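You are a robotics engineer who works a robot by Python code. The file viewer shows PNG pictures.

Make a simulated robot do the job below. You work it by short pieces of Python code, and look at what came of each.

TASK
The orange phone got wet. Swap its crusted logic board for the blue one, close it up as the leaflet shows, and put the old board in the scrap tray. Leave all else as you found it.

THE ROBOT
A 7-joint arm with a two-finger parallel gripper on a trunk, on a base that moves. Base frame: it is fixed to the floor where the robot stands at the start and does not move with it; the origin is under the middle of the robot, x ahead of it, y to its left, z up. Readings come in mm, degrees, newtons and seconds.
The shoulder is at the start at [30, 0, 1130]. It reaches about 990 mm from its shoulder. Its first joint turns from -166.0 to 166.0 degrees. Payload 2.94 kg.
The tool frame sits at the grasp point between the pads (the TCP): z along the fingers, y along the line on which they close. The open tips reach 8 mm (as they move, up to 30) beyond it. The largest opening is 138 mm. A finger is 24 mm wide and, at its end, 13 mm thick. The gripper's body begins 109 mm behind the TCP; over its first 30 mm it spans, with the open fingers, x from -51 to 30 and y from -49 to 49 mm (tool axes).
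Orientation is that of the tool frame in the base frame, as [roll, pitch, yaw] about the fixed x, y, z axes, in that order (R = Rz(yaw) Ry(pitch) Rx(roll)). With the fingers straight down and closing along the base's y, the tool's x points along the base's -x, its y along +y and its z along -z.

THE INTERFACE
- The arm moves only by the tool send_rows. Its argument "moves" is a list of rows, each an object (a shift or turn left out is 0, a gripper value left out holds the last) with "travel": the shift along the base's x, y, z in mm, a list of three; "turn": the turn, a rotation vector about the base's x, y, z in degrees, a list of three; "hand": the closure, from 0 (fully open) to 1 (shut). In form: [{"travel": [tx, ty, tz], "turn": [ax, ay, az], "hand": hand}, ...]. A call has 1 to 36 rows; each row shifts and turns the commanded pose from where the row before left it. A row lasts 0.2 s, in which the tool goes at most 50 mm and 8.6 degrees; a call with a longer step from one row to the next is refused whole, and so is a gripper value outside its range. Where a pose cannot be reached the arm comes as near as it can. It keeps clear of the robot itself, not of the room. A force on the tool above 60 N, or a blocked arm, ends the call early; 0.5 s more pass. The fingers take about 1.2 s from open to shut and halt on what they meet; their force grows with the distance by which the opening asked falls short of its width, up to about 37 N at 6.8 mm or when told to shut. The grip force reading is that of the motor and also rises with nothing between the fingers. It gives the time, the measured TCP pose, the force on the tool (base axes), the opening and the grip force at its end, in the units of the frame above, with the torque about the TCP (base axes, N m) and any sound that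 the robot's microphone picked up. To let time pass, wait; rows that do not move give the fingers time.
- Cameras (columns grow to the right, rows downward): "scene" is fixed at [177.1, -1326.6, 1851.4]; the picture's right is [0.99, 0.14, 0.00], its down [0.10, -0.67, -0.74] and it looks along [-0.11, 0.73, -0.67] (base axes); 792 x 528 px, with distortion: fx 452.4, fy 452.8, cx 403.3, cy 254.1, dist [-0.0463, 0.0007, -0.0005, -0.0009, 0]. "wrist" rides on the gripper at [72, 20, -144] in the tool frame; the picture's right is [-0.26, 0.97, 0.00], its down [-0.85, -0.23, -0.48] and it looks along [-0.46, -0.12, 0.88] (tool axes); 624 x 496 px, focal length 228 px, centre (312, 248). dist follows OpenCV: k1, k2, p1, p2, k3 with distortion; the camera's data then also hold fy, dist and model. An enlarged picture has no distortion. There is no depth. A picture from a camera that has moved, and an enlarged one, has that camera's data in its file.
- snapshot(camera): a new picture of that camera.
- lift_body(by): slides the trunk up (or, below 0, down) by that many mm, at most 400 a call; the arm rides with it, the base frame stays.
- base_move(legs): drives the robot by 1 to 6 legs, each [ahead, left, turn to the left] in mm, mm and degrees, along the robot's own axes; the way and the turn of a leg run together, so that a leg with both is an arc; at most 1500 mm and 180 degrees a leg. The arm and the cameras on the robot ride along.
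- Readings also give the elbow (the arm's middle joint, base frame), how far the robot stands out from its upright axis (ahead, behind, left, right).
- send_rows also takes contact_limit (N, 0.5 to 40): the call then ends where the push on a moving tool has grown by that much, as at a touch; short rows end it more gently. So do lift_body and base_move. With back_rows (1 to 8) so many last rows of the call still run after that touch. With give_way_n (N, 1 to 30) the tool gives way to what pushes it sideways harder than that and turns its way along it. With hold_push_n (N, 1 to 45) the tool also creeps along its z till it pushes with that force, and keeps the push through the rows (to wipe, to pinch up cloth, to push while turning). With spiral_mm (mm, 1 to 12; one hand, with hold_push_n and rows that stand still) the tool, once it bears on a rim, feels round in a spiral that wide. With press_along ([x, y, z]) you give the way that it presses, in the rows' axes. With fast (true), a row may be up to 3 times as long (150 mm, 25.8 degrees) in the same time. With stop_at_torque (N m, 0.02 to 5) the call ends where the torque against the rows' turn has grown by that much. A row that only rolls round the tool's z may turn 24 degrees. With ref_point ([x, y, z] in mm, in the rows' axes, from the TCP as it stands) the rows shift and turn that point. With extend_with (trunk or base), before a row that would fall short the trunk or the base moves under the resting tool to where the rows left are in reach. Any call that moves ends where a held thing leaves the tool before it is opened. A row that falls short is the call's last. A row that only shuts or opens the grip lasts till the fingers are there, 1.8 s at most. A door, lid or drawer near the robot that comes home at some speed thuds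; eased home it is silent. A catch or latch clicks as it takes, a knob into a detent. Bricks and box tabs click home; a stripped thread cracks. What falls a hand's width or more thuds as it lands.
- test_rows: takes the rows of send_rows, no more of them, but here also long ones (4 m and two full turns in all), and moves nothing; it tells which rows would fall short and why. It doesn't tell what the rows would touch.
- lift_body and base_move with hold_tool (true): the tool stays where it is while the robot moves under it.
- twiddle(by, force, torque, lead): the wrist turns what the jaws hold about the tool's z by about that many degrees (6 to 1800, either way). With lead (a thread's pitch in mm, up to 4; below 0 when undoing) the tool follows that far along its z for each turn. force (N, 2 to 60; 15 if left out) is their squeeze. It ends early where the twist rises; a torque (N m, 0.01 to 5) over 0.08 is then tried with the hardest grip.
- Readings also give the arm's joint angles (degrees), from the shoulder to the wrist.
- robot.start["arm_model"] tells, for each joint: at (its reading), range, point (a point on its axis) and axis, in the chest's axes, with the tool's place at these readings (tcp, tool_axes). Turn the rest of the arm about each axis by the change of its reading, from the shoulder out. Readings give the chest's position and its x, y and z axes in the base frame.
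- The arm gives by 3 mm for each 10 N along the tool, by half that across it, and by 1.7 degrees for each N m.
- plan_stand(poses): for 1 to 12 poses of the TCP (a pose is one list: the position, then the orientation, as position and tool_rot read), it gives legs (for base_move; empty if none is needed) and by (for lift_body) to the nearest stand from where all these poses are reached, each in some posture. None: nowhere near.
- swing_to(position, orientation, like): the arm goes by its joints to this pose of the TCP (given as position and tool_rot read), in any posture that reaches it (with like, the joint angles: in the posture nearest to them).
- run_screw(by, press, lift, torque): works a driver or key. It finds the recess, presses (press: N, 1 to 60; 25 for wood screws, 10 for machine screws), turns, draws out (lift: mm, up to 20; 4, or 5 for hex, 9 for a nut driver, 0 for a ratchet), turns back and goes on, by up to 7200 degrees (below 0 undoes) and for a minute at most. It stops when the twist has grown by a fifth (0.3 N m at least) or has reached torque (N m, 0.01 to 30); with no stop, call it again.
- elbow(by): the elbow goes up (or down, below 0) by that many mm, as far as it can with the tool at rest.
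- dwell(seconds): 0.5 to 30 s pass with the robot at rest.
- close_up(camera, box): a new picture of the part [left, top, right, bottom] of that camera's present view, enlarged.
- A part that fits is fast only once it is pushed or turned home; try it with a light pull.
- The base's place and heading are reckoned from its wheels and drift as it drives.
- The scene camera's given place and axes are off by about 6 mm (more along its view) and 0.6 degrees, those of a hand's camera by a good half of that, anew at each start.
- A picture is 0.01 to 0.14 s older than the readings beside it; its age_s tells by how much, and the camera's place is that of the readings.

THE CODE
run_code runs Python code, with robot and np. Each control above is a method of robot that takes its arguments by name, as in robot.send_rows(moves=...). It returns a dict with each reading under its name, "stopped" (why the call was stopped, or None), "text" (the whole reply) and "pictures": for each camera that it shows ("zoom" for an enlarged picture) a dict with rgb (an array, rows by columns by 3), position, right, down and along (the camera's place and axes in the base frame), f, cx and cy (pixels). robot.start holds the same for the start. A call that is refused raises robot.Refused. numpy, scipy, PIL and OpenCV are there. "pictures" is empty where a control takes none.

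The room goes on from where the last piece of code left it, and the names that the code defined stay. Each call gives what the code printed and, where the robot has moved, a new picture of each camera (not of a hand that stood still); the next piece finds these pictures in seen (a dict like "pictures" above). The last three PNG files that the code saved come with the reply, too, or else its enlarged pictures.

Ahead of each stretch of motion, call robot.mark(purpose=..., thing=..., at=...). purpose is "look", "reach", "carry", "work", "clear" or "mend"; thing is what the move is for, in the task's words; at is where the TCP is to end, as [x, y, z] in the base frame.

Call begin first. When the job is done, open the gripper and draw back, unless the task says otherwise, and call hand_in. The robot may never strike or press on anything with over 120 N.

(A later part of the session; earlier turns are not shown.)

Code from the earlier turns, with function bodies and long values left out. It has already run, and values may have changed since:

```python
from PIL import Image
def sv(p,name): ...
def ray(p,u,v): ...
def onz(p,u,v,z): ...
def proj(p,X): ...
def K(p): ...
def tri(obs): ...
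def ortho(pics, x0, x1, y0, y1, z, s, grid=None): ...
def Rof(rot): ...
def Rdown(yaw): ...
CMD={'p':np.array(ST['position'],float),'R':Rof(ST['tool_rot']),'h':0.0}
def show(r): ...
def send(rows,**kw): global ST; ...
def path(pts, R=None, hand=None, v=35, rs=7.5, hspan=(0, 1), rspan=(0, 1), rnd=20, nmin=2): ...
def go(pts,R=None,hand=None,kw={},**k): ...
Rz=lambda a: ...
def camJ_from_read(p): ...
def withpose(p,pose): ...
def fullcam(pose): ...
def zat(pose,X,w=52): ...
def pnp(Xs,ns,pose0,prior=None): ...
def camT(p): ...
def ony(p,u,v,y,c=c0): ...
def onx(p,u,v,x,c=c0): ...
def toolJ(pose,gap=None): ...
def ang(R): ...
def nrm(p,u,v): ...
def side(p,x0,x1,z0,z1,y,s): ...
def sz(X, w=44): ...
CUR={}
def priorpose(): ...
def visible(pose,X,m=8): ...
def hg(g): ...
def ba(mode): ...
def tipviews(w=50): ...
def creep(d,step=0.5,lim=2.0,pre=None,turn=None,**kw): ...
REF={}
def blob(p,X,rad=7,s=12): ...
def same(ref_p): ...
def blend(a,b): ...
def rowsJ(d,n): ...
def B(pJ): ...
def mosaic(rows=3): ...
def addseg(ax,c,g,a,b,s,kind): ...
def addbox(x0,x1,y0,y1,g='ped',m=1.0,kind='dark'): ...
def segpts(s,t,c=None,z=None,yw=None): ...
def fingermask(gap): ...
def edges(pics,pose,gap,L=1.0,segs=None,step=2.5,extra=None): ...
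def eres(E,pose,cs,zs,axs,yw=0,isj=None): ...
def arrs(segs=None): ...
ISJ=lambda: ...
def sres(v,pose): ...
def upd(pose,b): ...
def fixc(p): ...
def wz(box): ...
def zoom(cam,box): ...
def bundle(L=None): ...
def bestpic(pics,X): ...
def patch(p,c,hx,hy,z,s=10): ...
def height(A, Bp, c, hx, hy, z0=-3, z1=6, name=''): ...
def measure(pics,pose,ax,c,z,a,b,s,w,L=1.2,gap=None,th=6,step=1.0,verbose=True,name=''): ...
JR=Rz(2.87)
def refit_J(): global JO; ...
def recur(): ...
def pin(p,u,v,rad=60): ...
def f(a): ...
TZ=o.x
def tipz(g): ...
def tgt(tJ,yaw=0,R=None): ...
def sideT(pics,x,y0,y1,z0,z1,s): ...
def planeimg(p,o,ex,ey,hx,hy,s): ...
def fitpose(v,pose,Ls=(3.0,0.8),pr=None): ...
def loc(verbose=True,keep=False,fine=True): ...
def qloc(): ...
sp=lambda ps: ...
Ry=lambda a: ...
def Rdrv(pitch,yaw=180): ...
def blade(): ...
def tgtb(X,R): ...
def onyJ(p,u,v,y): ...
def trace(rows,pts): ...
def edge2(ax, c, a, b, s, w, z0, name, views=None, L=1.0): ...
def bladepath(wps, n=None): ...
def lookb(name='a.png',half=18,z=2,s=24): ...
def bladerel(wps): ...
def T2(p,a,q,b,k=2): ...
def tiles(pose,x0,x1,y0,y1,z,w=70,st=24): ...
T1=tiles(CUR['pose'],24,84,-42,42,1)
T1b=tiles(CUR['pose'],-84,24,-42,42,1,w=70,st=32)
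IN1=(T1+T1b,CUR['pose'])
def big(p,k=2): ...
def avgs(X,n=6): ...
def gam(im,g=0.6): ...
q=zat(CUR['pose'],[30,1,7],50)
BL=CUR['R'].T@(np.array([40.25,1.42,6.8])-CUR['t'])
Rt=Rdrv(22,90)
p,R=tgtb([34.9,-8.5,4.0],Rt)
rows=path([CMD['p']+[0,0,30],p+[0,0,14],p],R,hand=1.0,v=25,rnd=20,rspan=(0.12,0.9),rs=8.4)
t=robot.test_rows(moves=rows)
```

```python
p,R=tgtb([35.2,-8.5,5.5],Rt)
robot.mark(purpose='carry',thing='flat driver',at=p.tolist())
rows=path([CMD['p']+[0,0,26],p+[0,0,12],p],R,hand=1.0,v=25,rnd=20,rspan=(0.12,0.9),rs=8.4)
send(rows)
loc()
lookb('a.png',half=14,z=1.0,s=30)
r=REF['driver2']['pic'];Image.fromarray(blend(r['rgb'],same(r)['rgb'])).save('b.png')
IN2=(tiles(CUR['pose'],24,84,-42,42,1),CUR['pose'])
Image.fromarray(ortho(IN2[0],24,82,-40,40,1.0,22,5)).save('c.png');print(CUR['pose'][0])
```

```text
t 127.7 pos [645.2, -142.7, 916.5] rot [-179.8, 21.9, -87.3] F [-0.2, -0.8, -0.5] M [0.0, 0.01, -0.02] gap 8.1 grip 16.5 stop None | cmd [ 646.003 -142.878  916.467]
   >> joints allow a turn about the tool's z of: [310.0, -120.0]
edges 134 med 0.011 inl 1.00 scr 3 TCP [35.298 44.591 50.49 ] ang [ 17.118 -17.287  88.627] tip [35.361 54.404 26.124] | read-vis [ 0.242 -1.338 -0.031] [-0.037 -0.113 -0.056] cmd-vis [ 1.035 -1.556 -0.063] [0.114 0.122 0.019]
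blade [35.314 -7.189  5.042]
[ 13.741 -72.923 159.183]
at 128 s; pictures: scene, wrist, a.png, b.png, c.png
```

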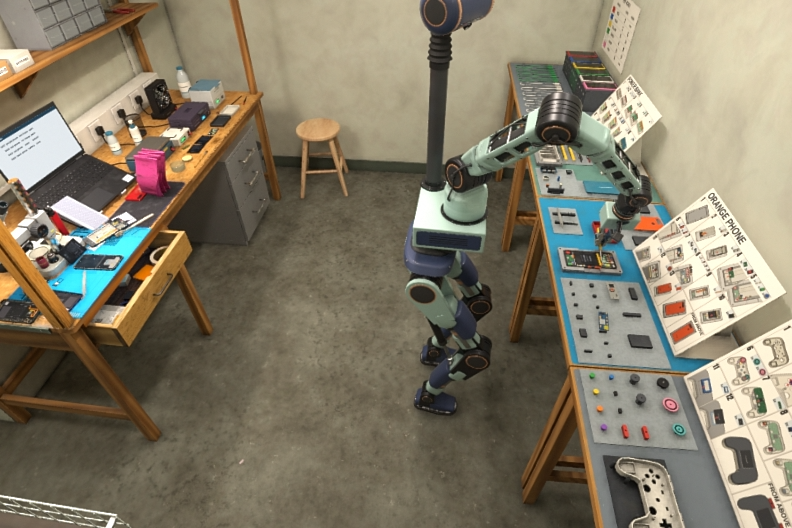

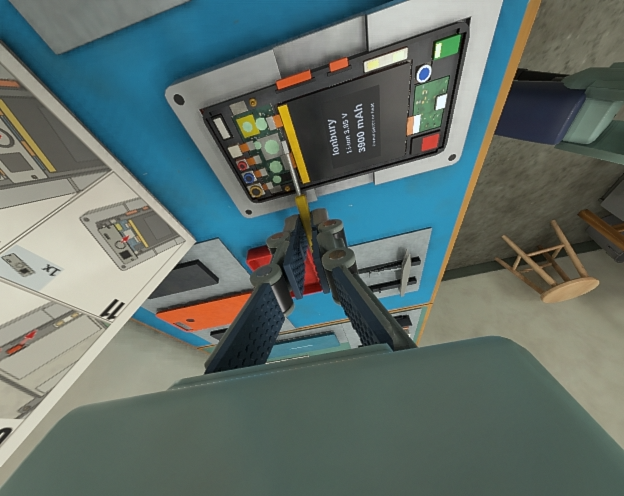

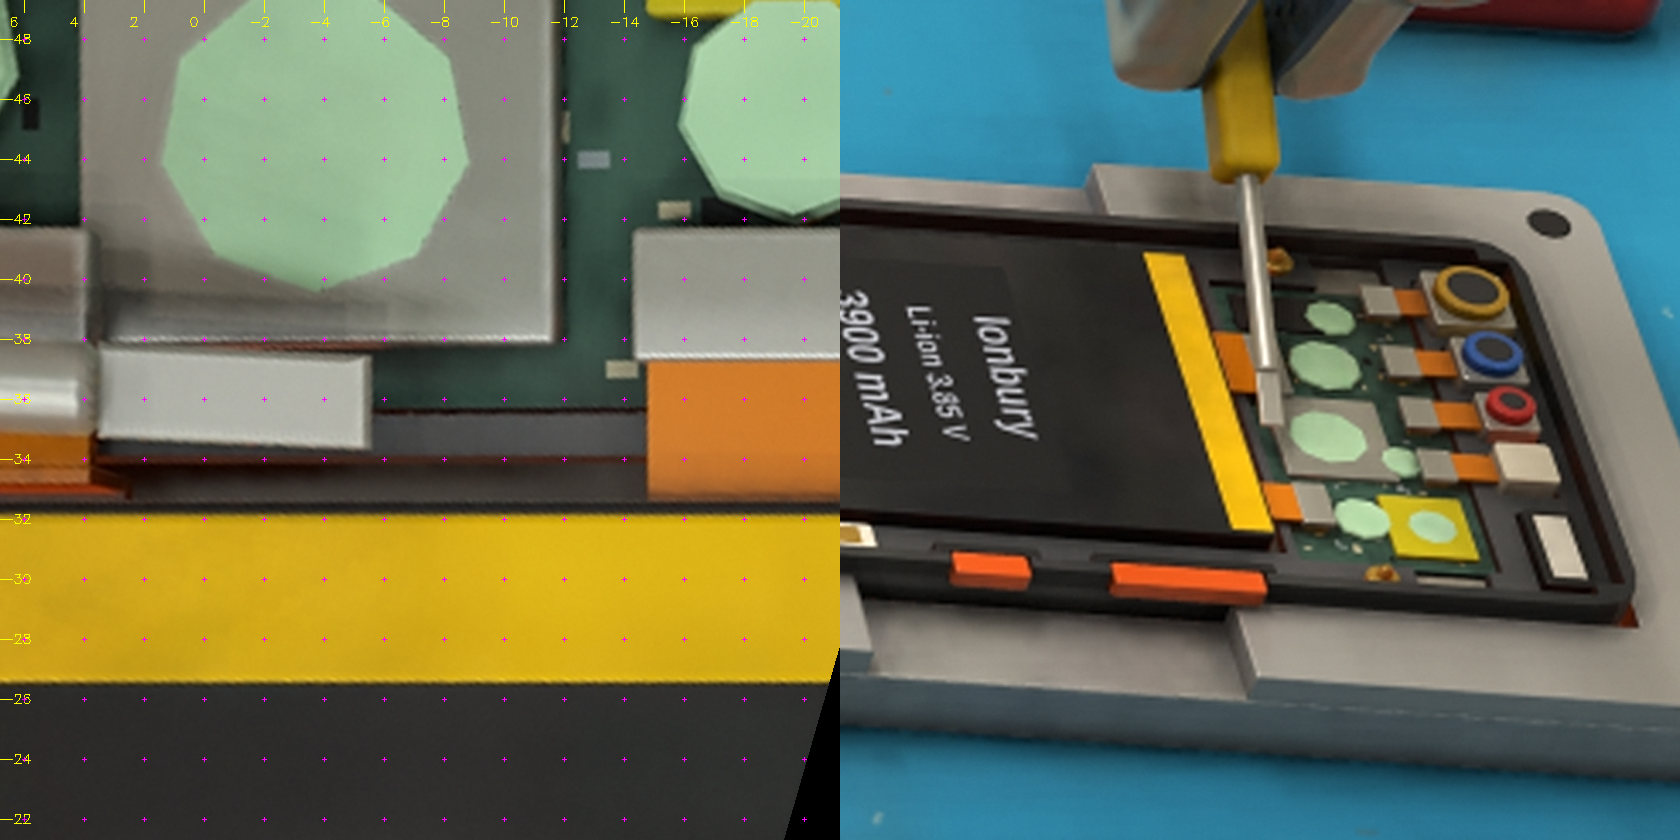

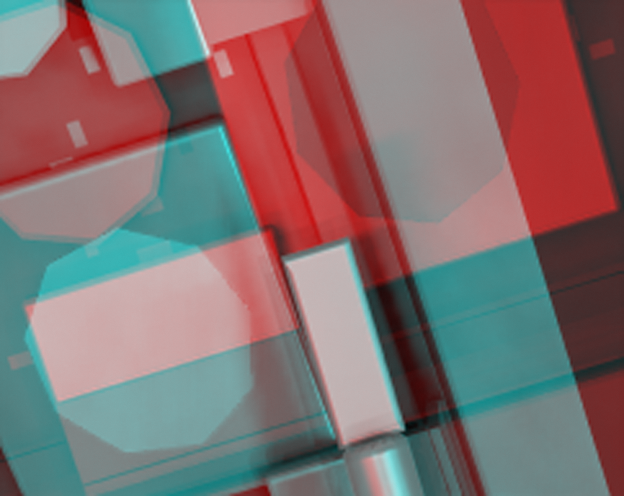

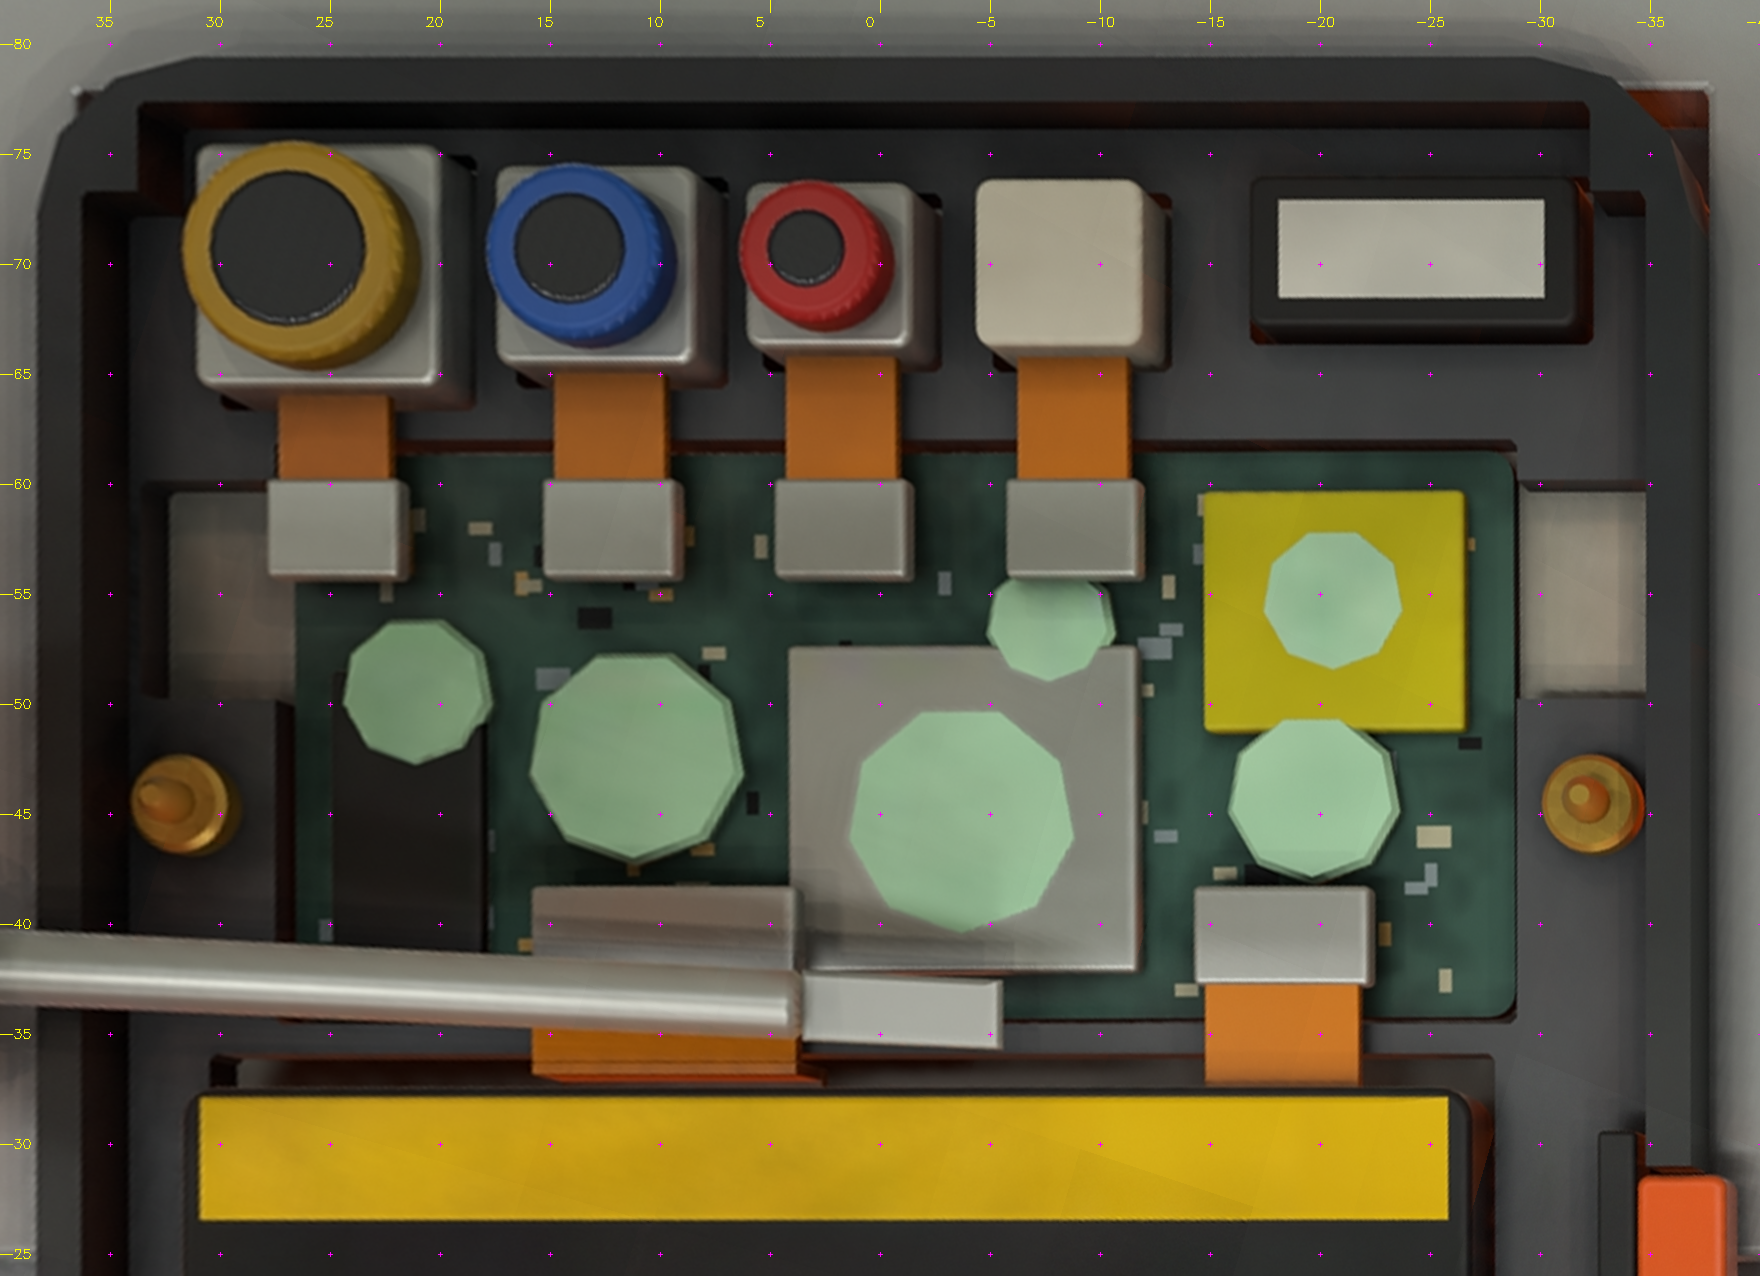

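```python
robot.mark(purpose='work',thing='battery (unplug with the driver)',at=(CMD['p']+JR@np.array([-0.4,-13,-4.6])).tolist())
rows=rowsJ([-0.4,-5.3,-3.0],3)+rowsJ([0,0,-2.3],4)+[{},{},{}]
send(rows,contact_limit=4)
qloc();lookb('a.png',half=12,z=1.0,s=34)
```

```text
t 129.9 pos [646.5, -147.1, 910.7] rot [-179.8, 21.8, -87.3] F [0.6, -0.6, 0.9] M [-0.09, -0.02, -0.01] gap 8.1 grip 16.5 stop None | cmd [ 645.868 -148.191  911.167]
   >> mean force: [-0.01, -0.1, 1.56]
   >> joints allow a turn about the tool's z of: [310.0, -120.0]
edges 124 med 0.013 inl 1.00 scr 2 TCP [35.841 39.675 45.86 ] ang [ 16.953 -17.178  88.678] tip [35.918 49.413 21.464] | read-vis [ 0.777 -0.881 -1.2  ] [ 0.04  -0.072 -0.079] cmd-vis [ 0.092 -1.94  -0.733] [ 0.29   0.163 -0.005]
blade [ 35.911 -12.244   0.571]
at 130 s; pictures: scene, wrist, a.png
```

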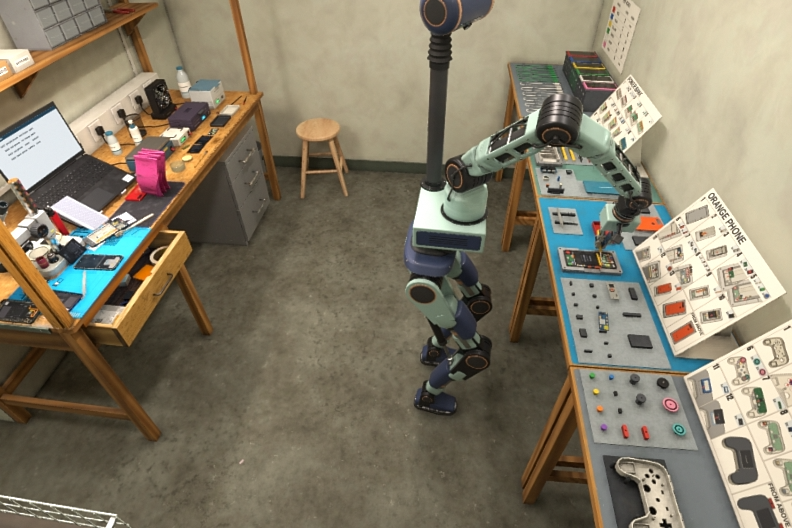

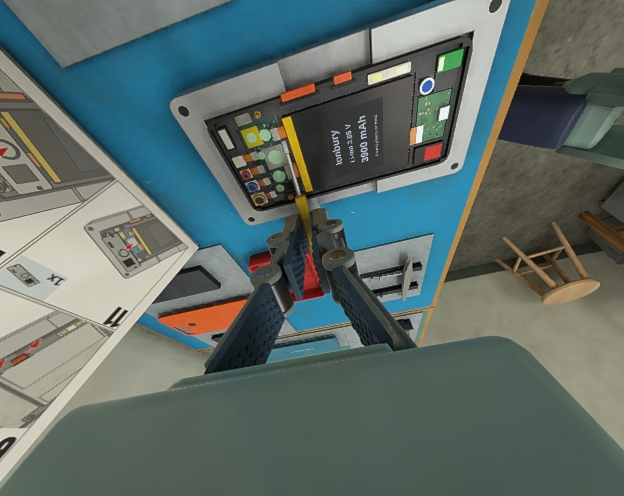

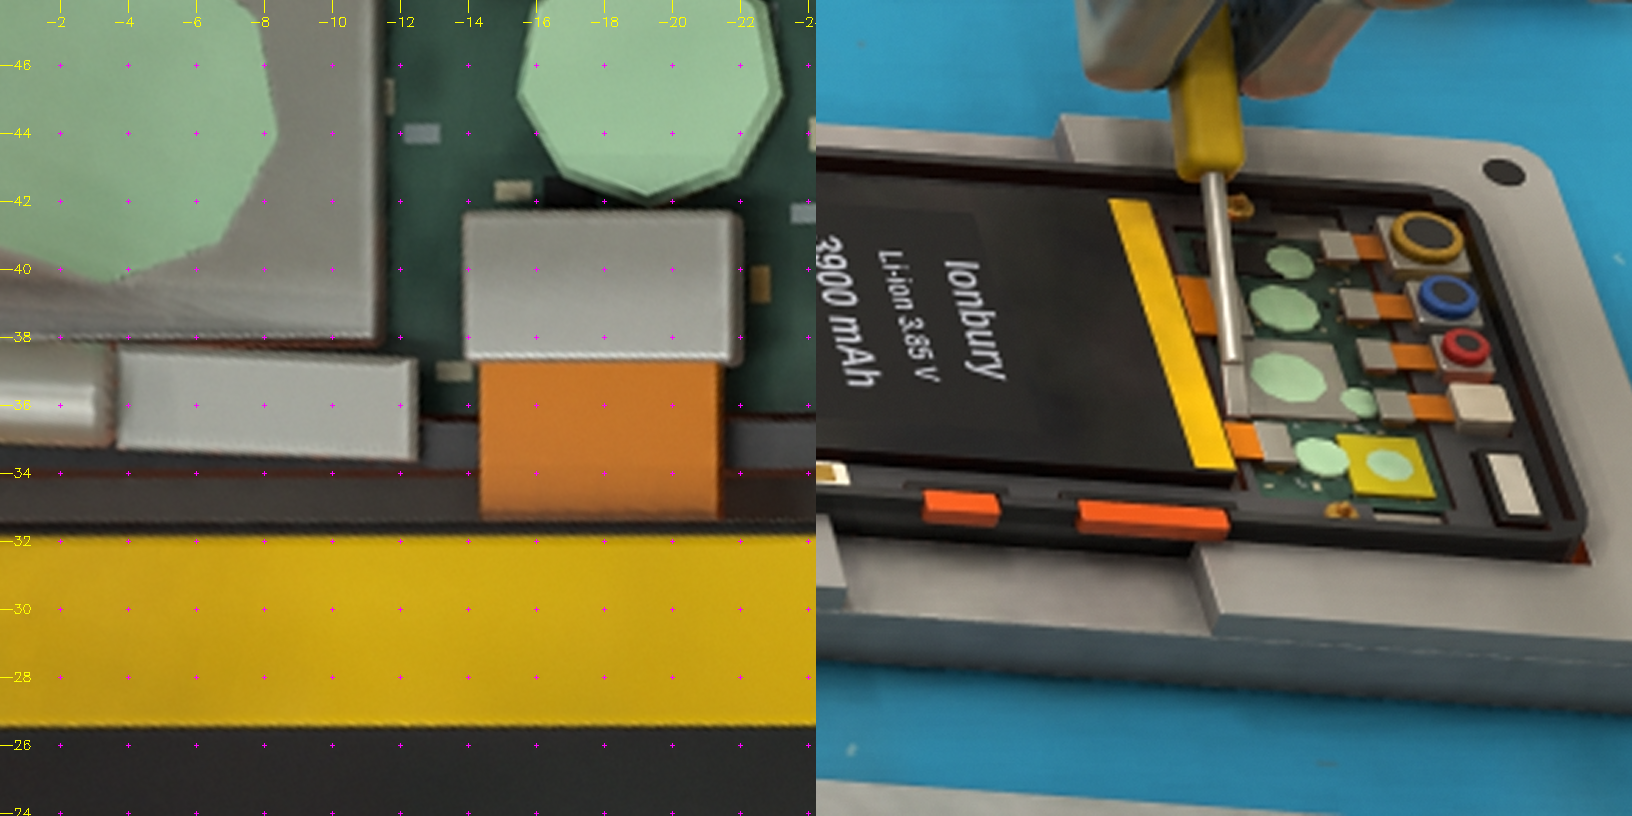

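```python
rows=rowsJ([-1.1,-1.4,0],2)+rowsJ([0,-3.6,0],4)+[{},{},{}]
send(rows,contact_limit=8)
qloc();lookb('a.png',half=12,z=1.0,s=34)
```

```text
t 131.9 pos [644.5, -151.0, 912.6] rot [-179.8, 22.0, -87.2] F [-0.5, 3.6, 2.8] M [-0.01, 0.01, -0.01] gap 8.1 grip 16.9 stop None | cmd [ 645.02  -153.24   911.167]
   >> mean force: [-0.61, 3.6, 2.78]
   >> joints allow a turn about the tool's z of: [320.0, -120.0]
edges 132 med 0.022 inl 0.92 scr 3 TCP [33.764 36.442 45.867] ang [ 17.144 -17.33   88.67 ] tip [33.828 46.273 21.509] | read-vis [ 0.661 -1.443  0.692] [ 0.022 -0.093  0.   ] cmd-vis [ 1.069 -3.707 -0.74 ] [ 0.072  0.142 -0.025]
blade [ 33.836 -15.305   0.382]
at 132 s; pictures: scene, wrist, a.png
```

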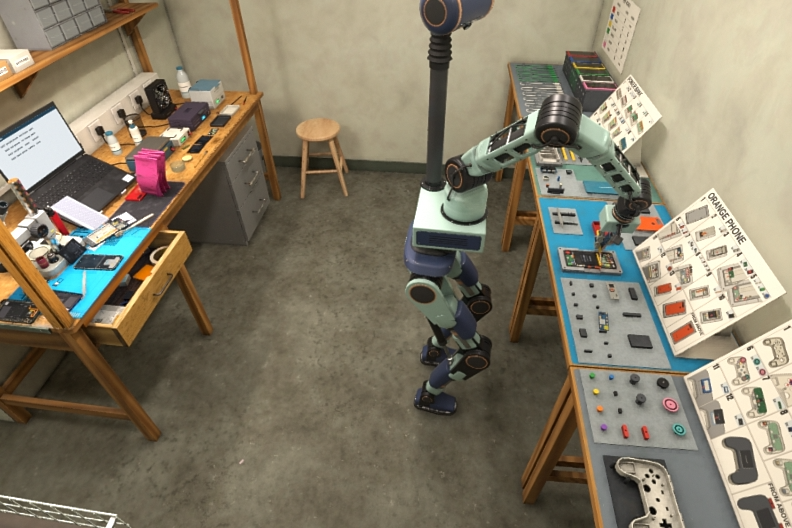

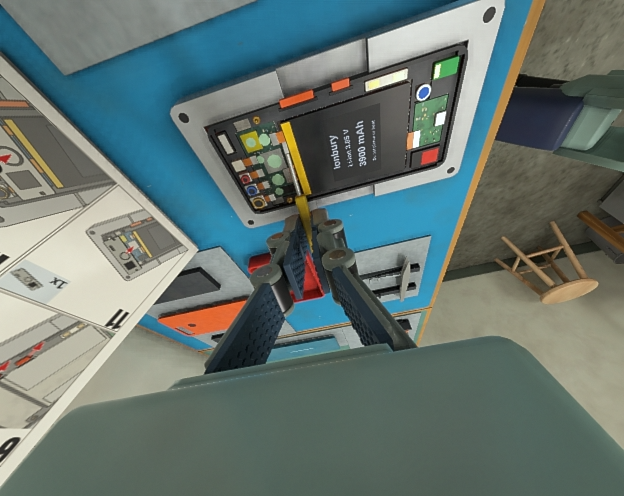

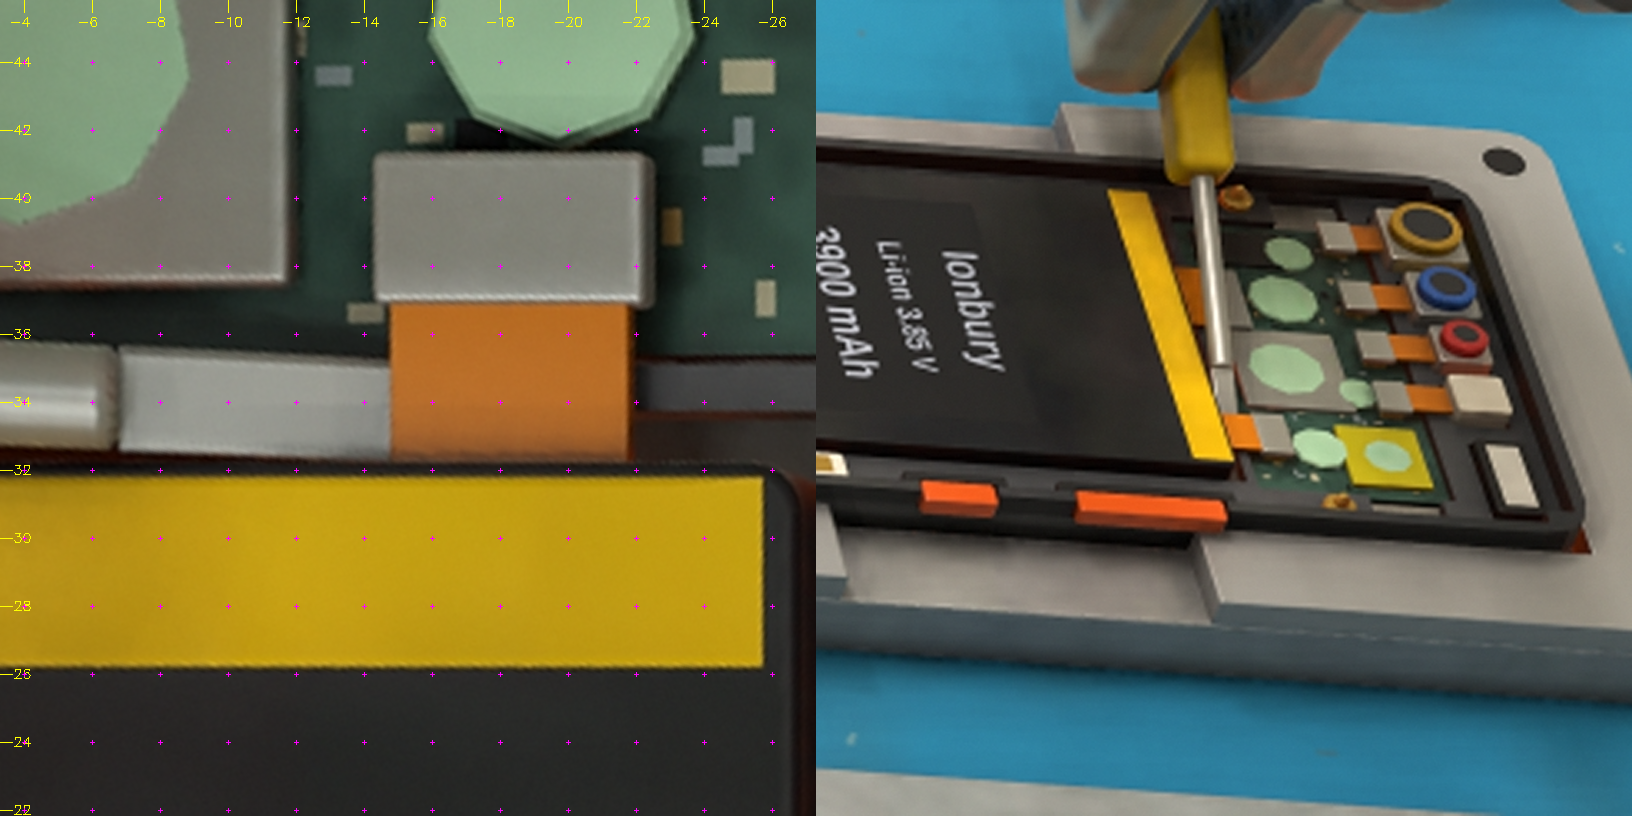

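```python
rows=rowsJ([0.6,-3.2,0],5)+[{},{},{}]
send(rows,contact_limit=9)
qloc();lookb('a.png',half=12,z=1.0,s=34)
```

```text
t 133.7 pos [645.1, -155.2, 912.4] rot [-179.9, 21.9, -87.2] F [-0.4, 2.3, 2.8] M [-0.06, 0.03, -0.05] gap 8.1 grip 16.8 stop None | cmd [ 645.78  -156.406  911.167]
   >> mean force: [-0.57, 2.21, 1.97]
   >> joints allow a turn about the tool's z of: [320.0, -120.0]
   >> heard: pop
edges 126 med 0.024 inl 0.90 scr 4 TCP [35.094 31.526 45.746] ang [ 17.057 -17.241  88.612] tip [35.164 41.31  21.369] | read-vis [-0.28  -0.752  0.614] [ 0.031 -0.015  0.105] cmd-vis [ 0.339 -1.99  -0.619] [0.181 0.127 0.043]
blade [ 35.093 -20.308   0.359]
at 134 s; pictures: scene, wrist, a.png
```

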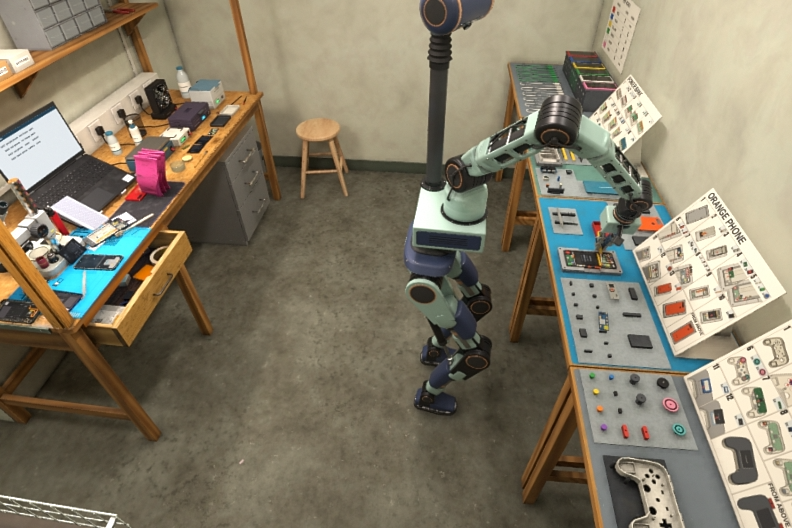

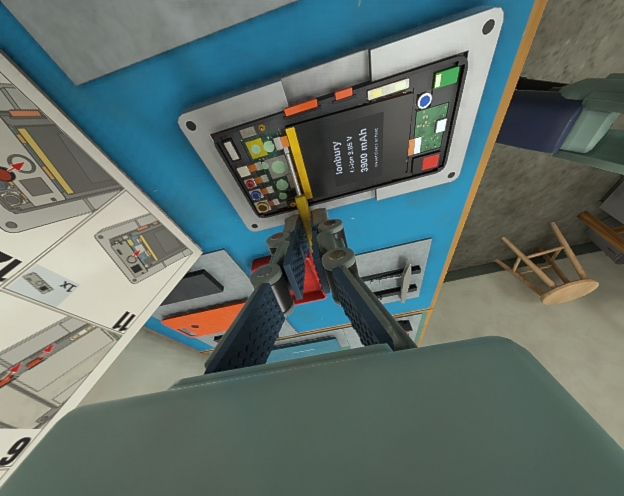

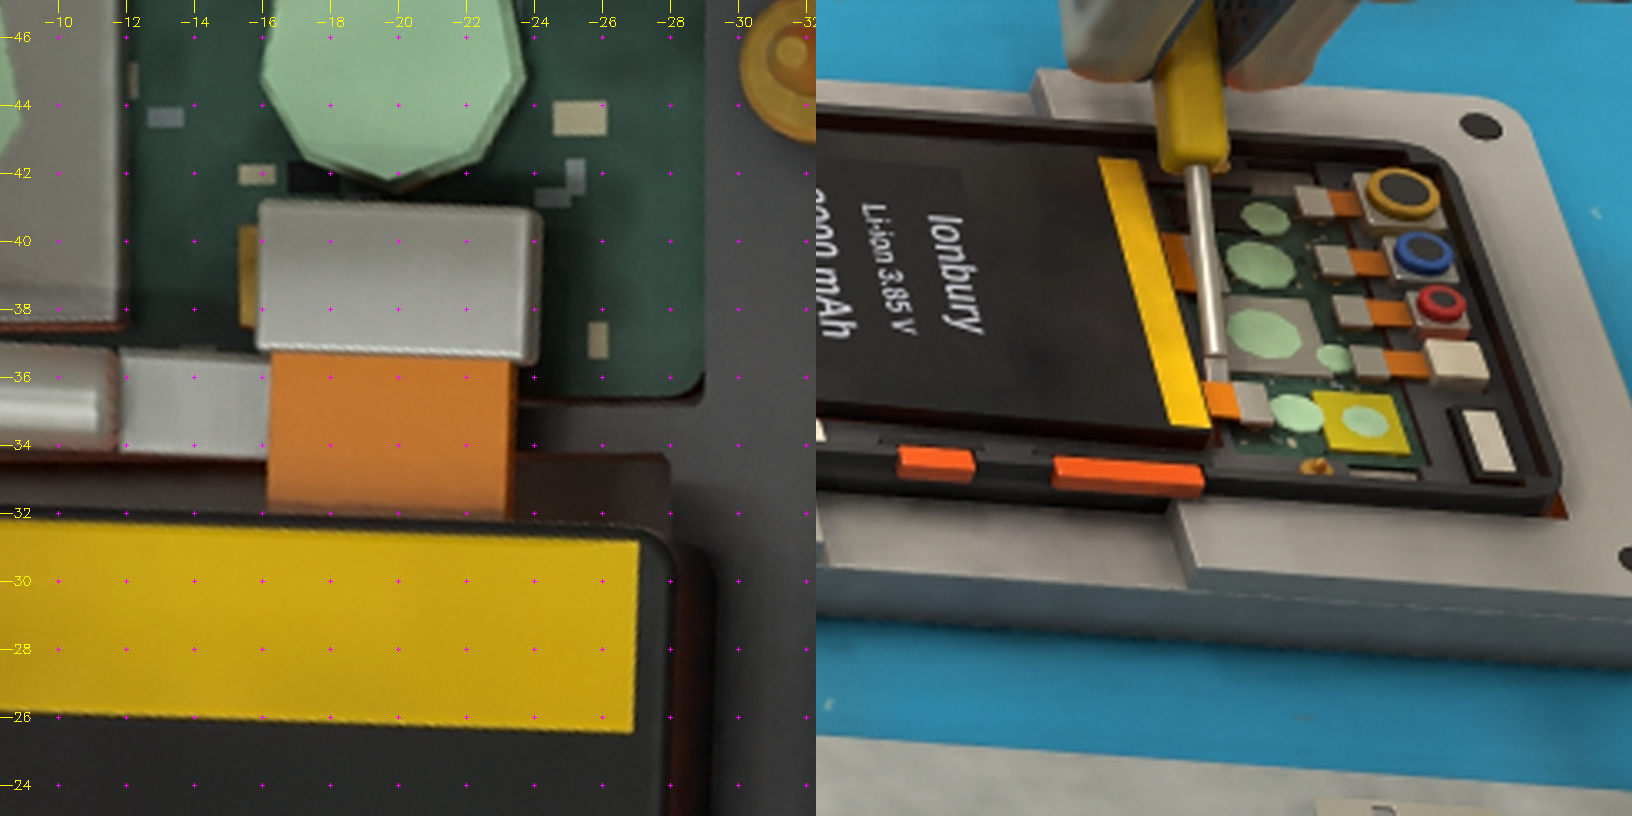

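```python
rows=bladerel([([0.1,-0.5,4.5],Rdrv(8,90),6)])
print(np.round(trace(rows,[BL,[12,0,26.3]]),1))
send(rows+[{},{},{}])
qloc();lookb('a.png',half=12,z=5.0,s=34)
sv(sz([-5,0,2],44),'b.png')
```

```text
[[ 35.4 -22.2   0.3  35.4  28.8  14.9]
 [ 35.4 -22.3   1.1  35.4  29.3  13.6]
 [ 35.4 -22.4   1.8  35.5  29.7  12.2]
 [ 35.4 -22.5   2.6  35.5  30.   10.8]
 [ 35.5 -22.6   3.3  35.5  30.2   9.5]
 [ 35.5 -22.7   4.1  35.5  30.3   8. ]]
t 135.6 pos [645.0, -146.8, 900.7] rot [179.8, 7.8, -87.3] F [0.5, -0.6, -0.1] M [0.01, -0.02, 0.01] gap 8.1 grip 16.6 stop None | cmd [ 645.446 -147.427  901.809]
   >> mean force: [-0.05, -0.07, -0.66]
   >> joints allow a turn about the tool's z of: [320.0, -130.0]
edges 135 med 0.024 inl 1.00 scr 4 TCP [35.358 40.147 35.525] ang [ 6.398 -5.924 89.734] tip [35.224 43.734  9.504] | read-vis [-0.223 -0.978 -0.866] [-0.047 -0.11  -0.051] cmd-vis [ 0.191 -1.627  0.244] [ 0.202 -0.259 -0.079]
blade [ 35.22  -21.139   4.049]
at 136 s; pictures: scene, wrist, a.png, b.png
```

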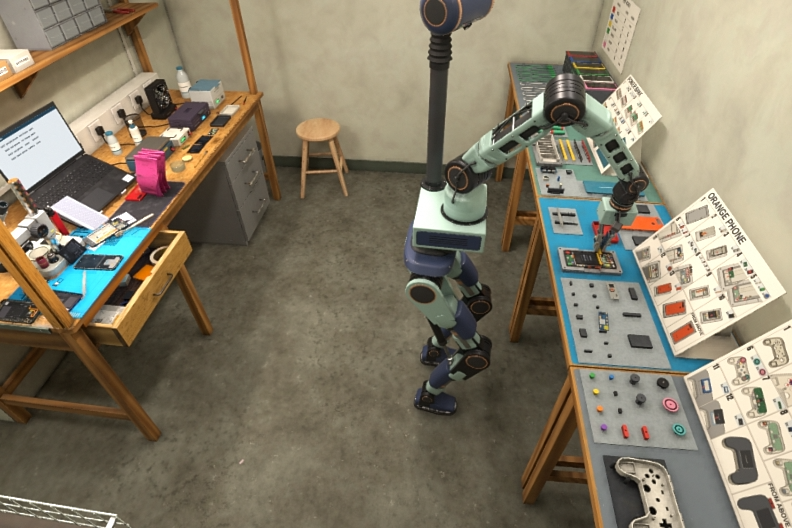

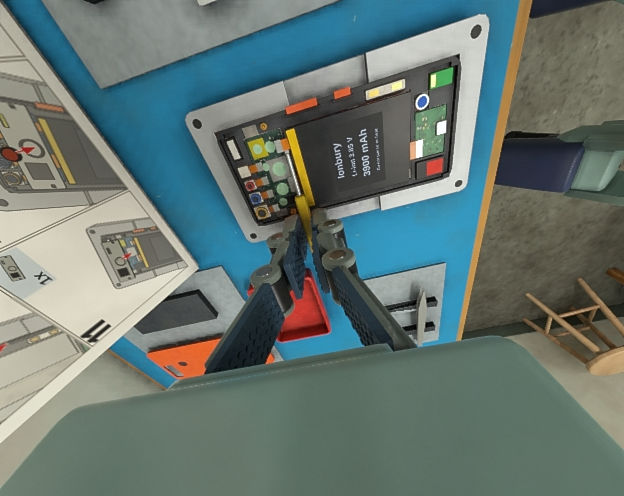

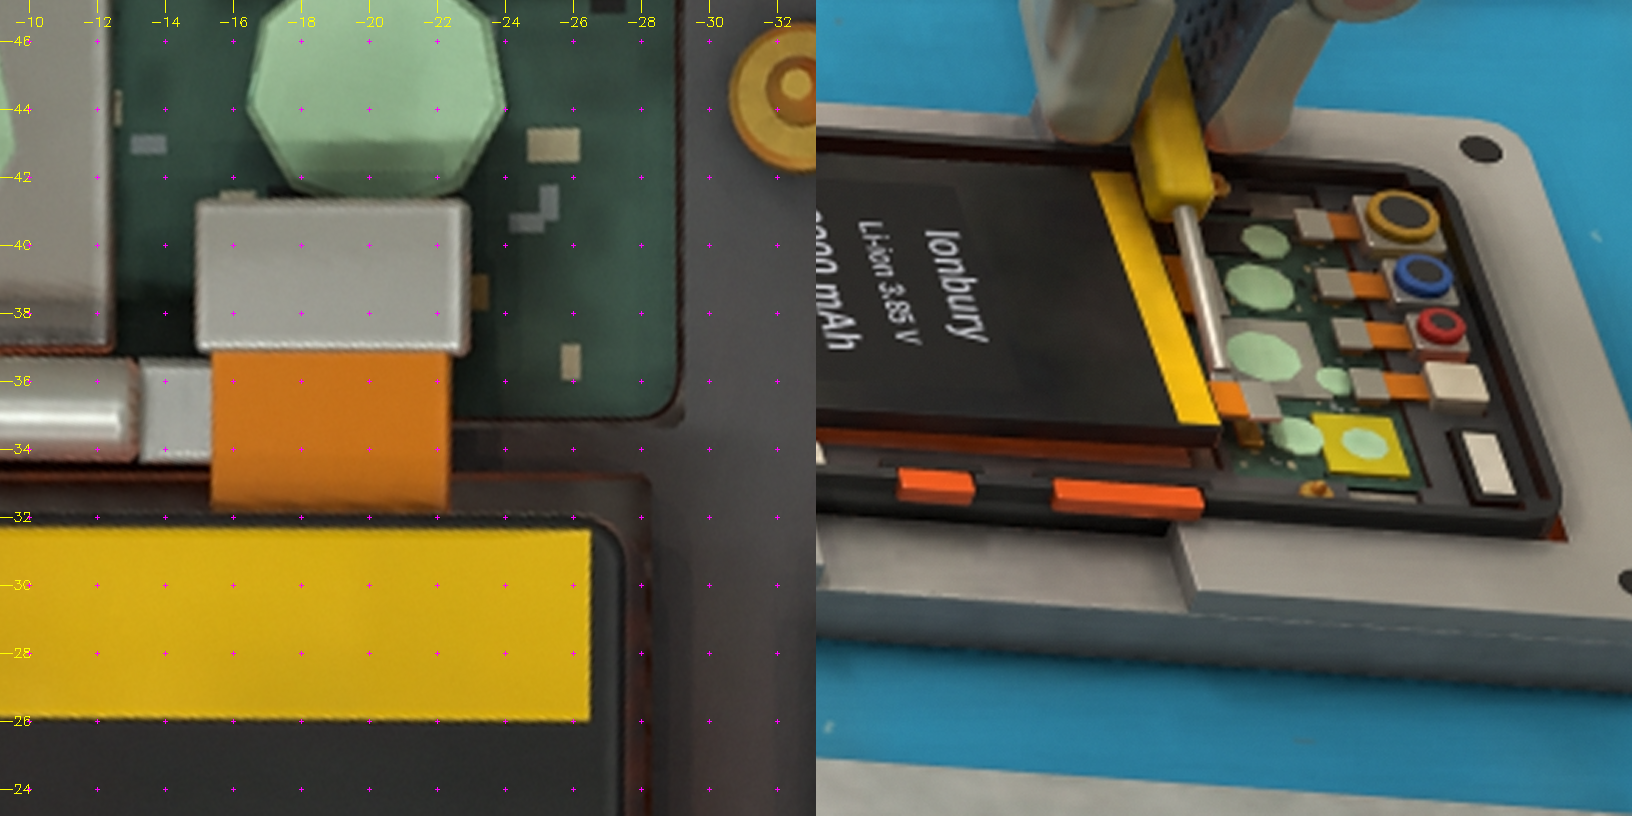

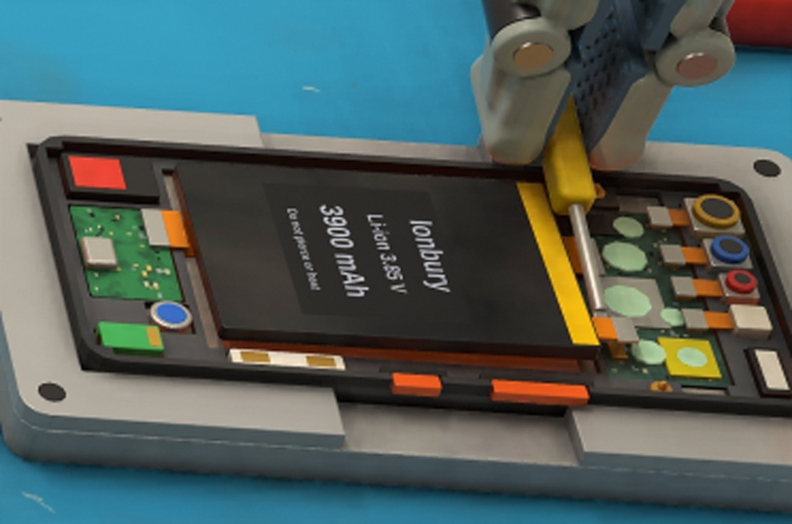

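```python
W=tiles(CUR['pose'],-56,40,-36,38,3,w=70,st=26)
S3=avgs([-8,0,2],4)
ims=[]
for z in (3.0,):
    a=ortho(W,-56,42,-38,38,z,12,5);b=ortho([S3],-56,42,-38,38,z,12,5)
    Image.fromarray(gam(np.hstack([a,b]),0.7)).save('a.png')
Image.fromarray(gam(side(S3,-56,46,-6,12,-27.5,18))).save('b.png')
print(CUR['pose'][0])
```

```text
[ 14.908 -47.401 169.71 ]
at 136 s; pictures: a.png, b.png
```

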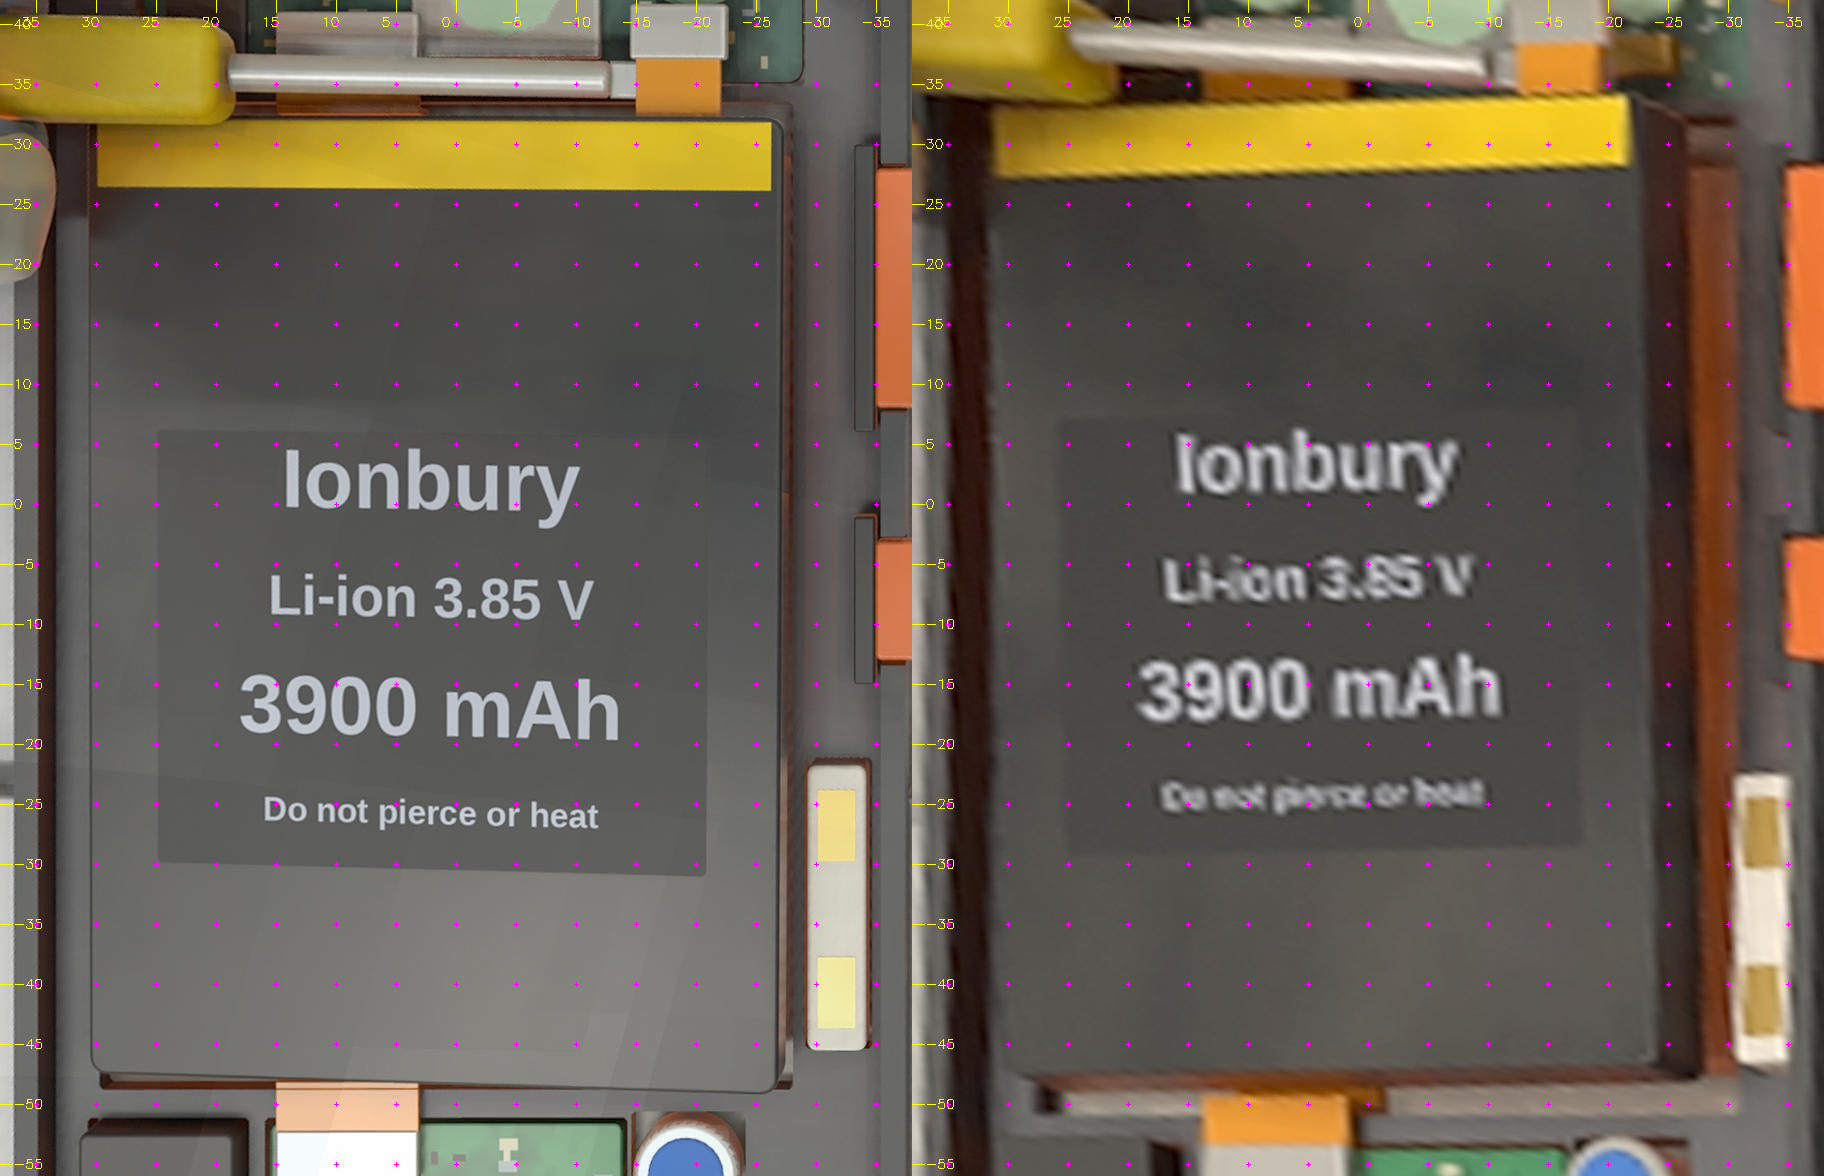

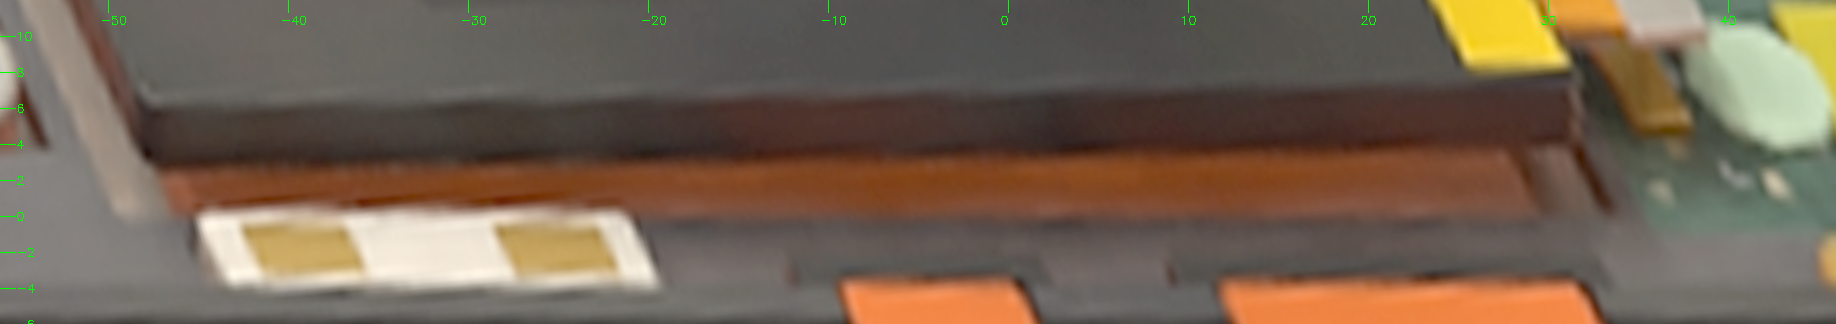

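```python
rows=rowsJ([0.8,0,1.2],1)+rowsJ([13.7,0,0],7)
send(rows,contact_limit=3.5)
qloc();lookb('a.png',half=12,z=6.0,s=34)
sv(sz([2,0,2],44),'b.png')
```

```text
t 137.5 pos [660.8, -146.9, 902.5] rot [179.8, 7.8, -87.3] F [0.4, 0.0, 0.4] M [0.03, 0.01, -0.03] gap 8.1 grip 17.1 stop None | cmd [ 659.927 -146.701  903.009]
   >> joints allow a turn about the tool's z of: [320.0, -130.0]
edges 142 med 0.026 inl 1.00 scr 4 TCP [49.87  40.038 36.998] ang [ 6.432 -5.933 89.719] tip [49.729 43.638 10.978] | read-vis [ 1.041 -1.761 -0.538] [-0.076 -0.127 -0.039] cmd-vis [ 0.179 -1.518 -0.029] [ 0.174 -0.276 -0.067]
blade [ 49.709 -21.232   5.491]
at 138 s; pictures: scene, wrist, a.png, b.png
```

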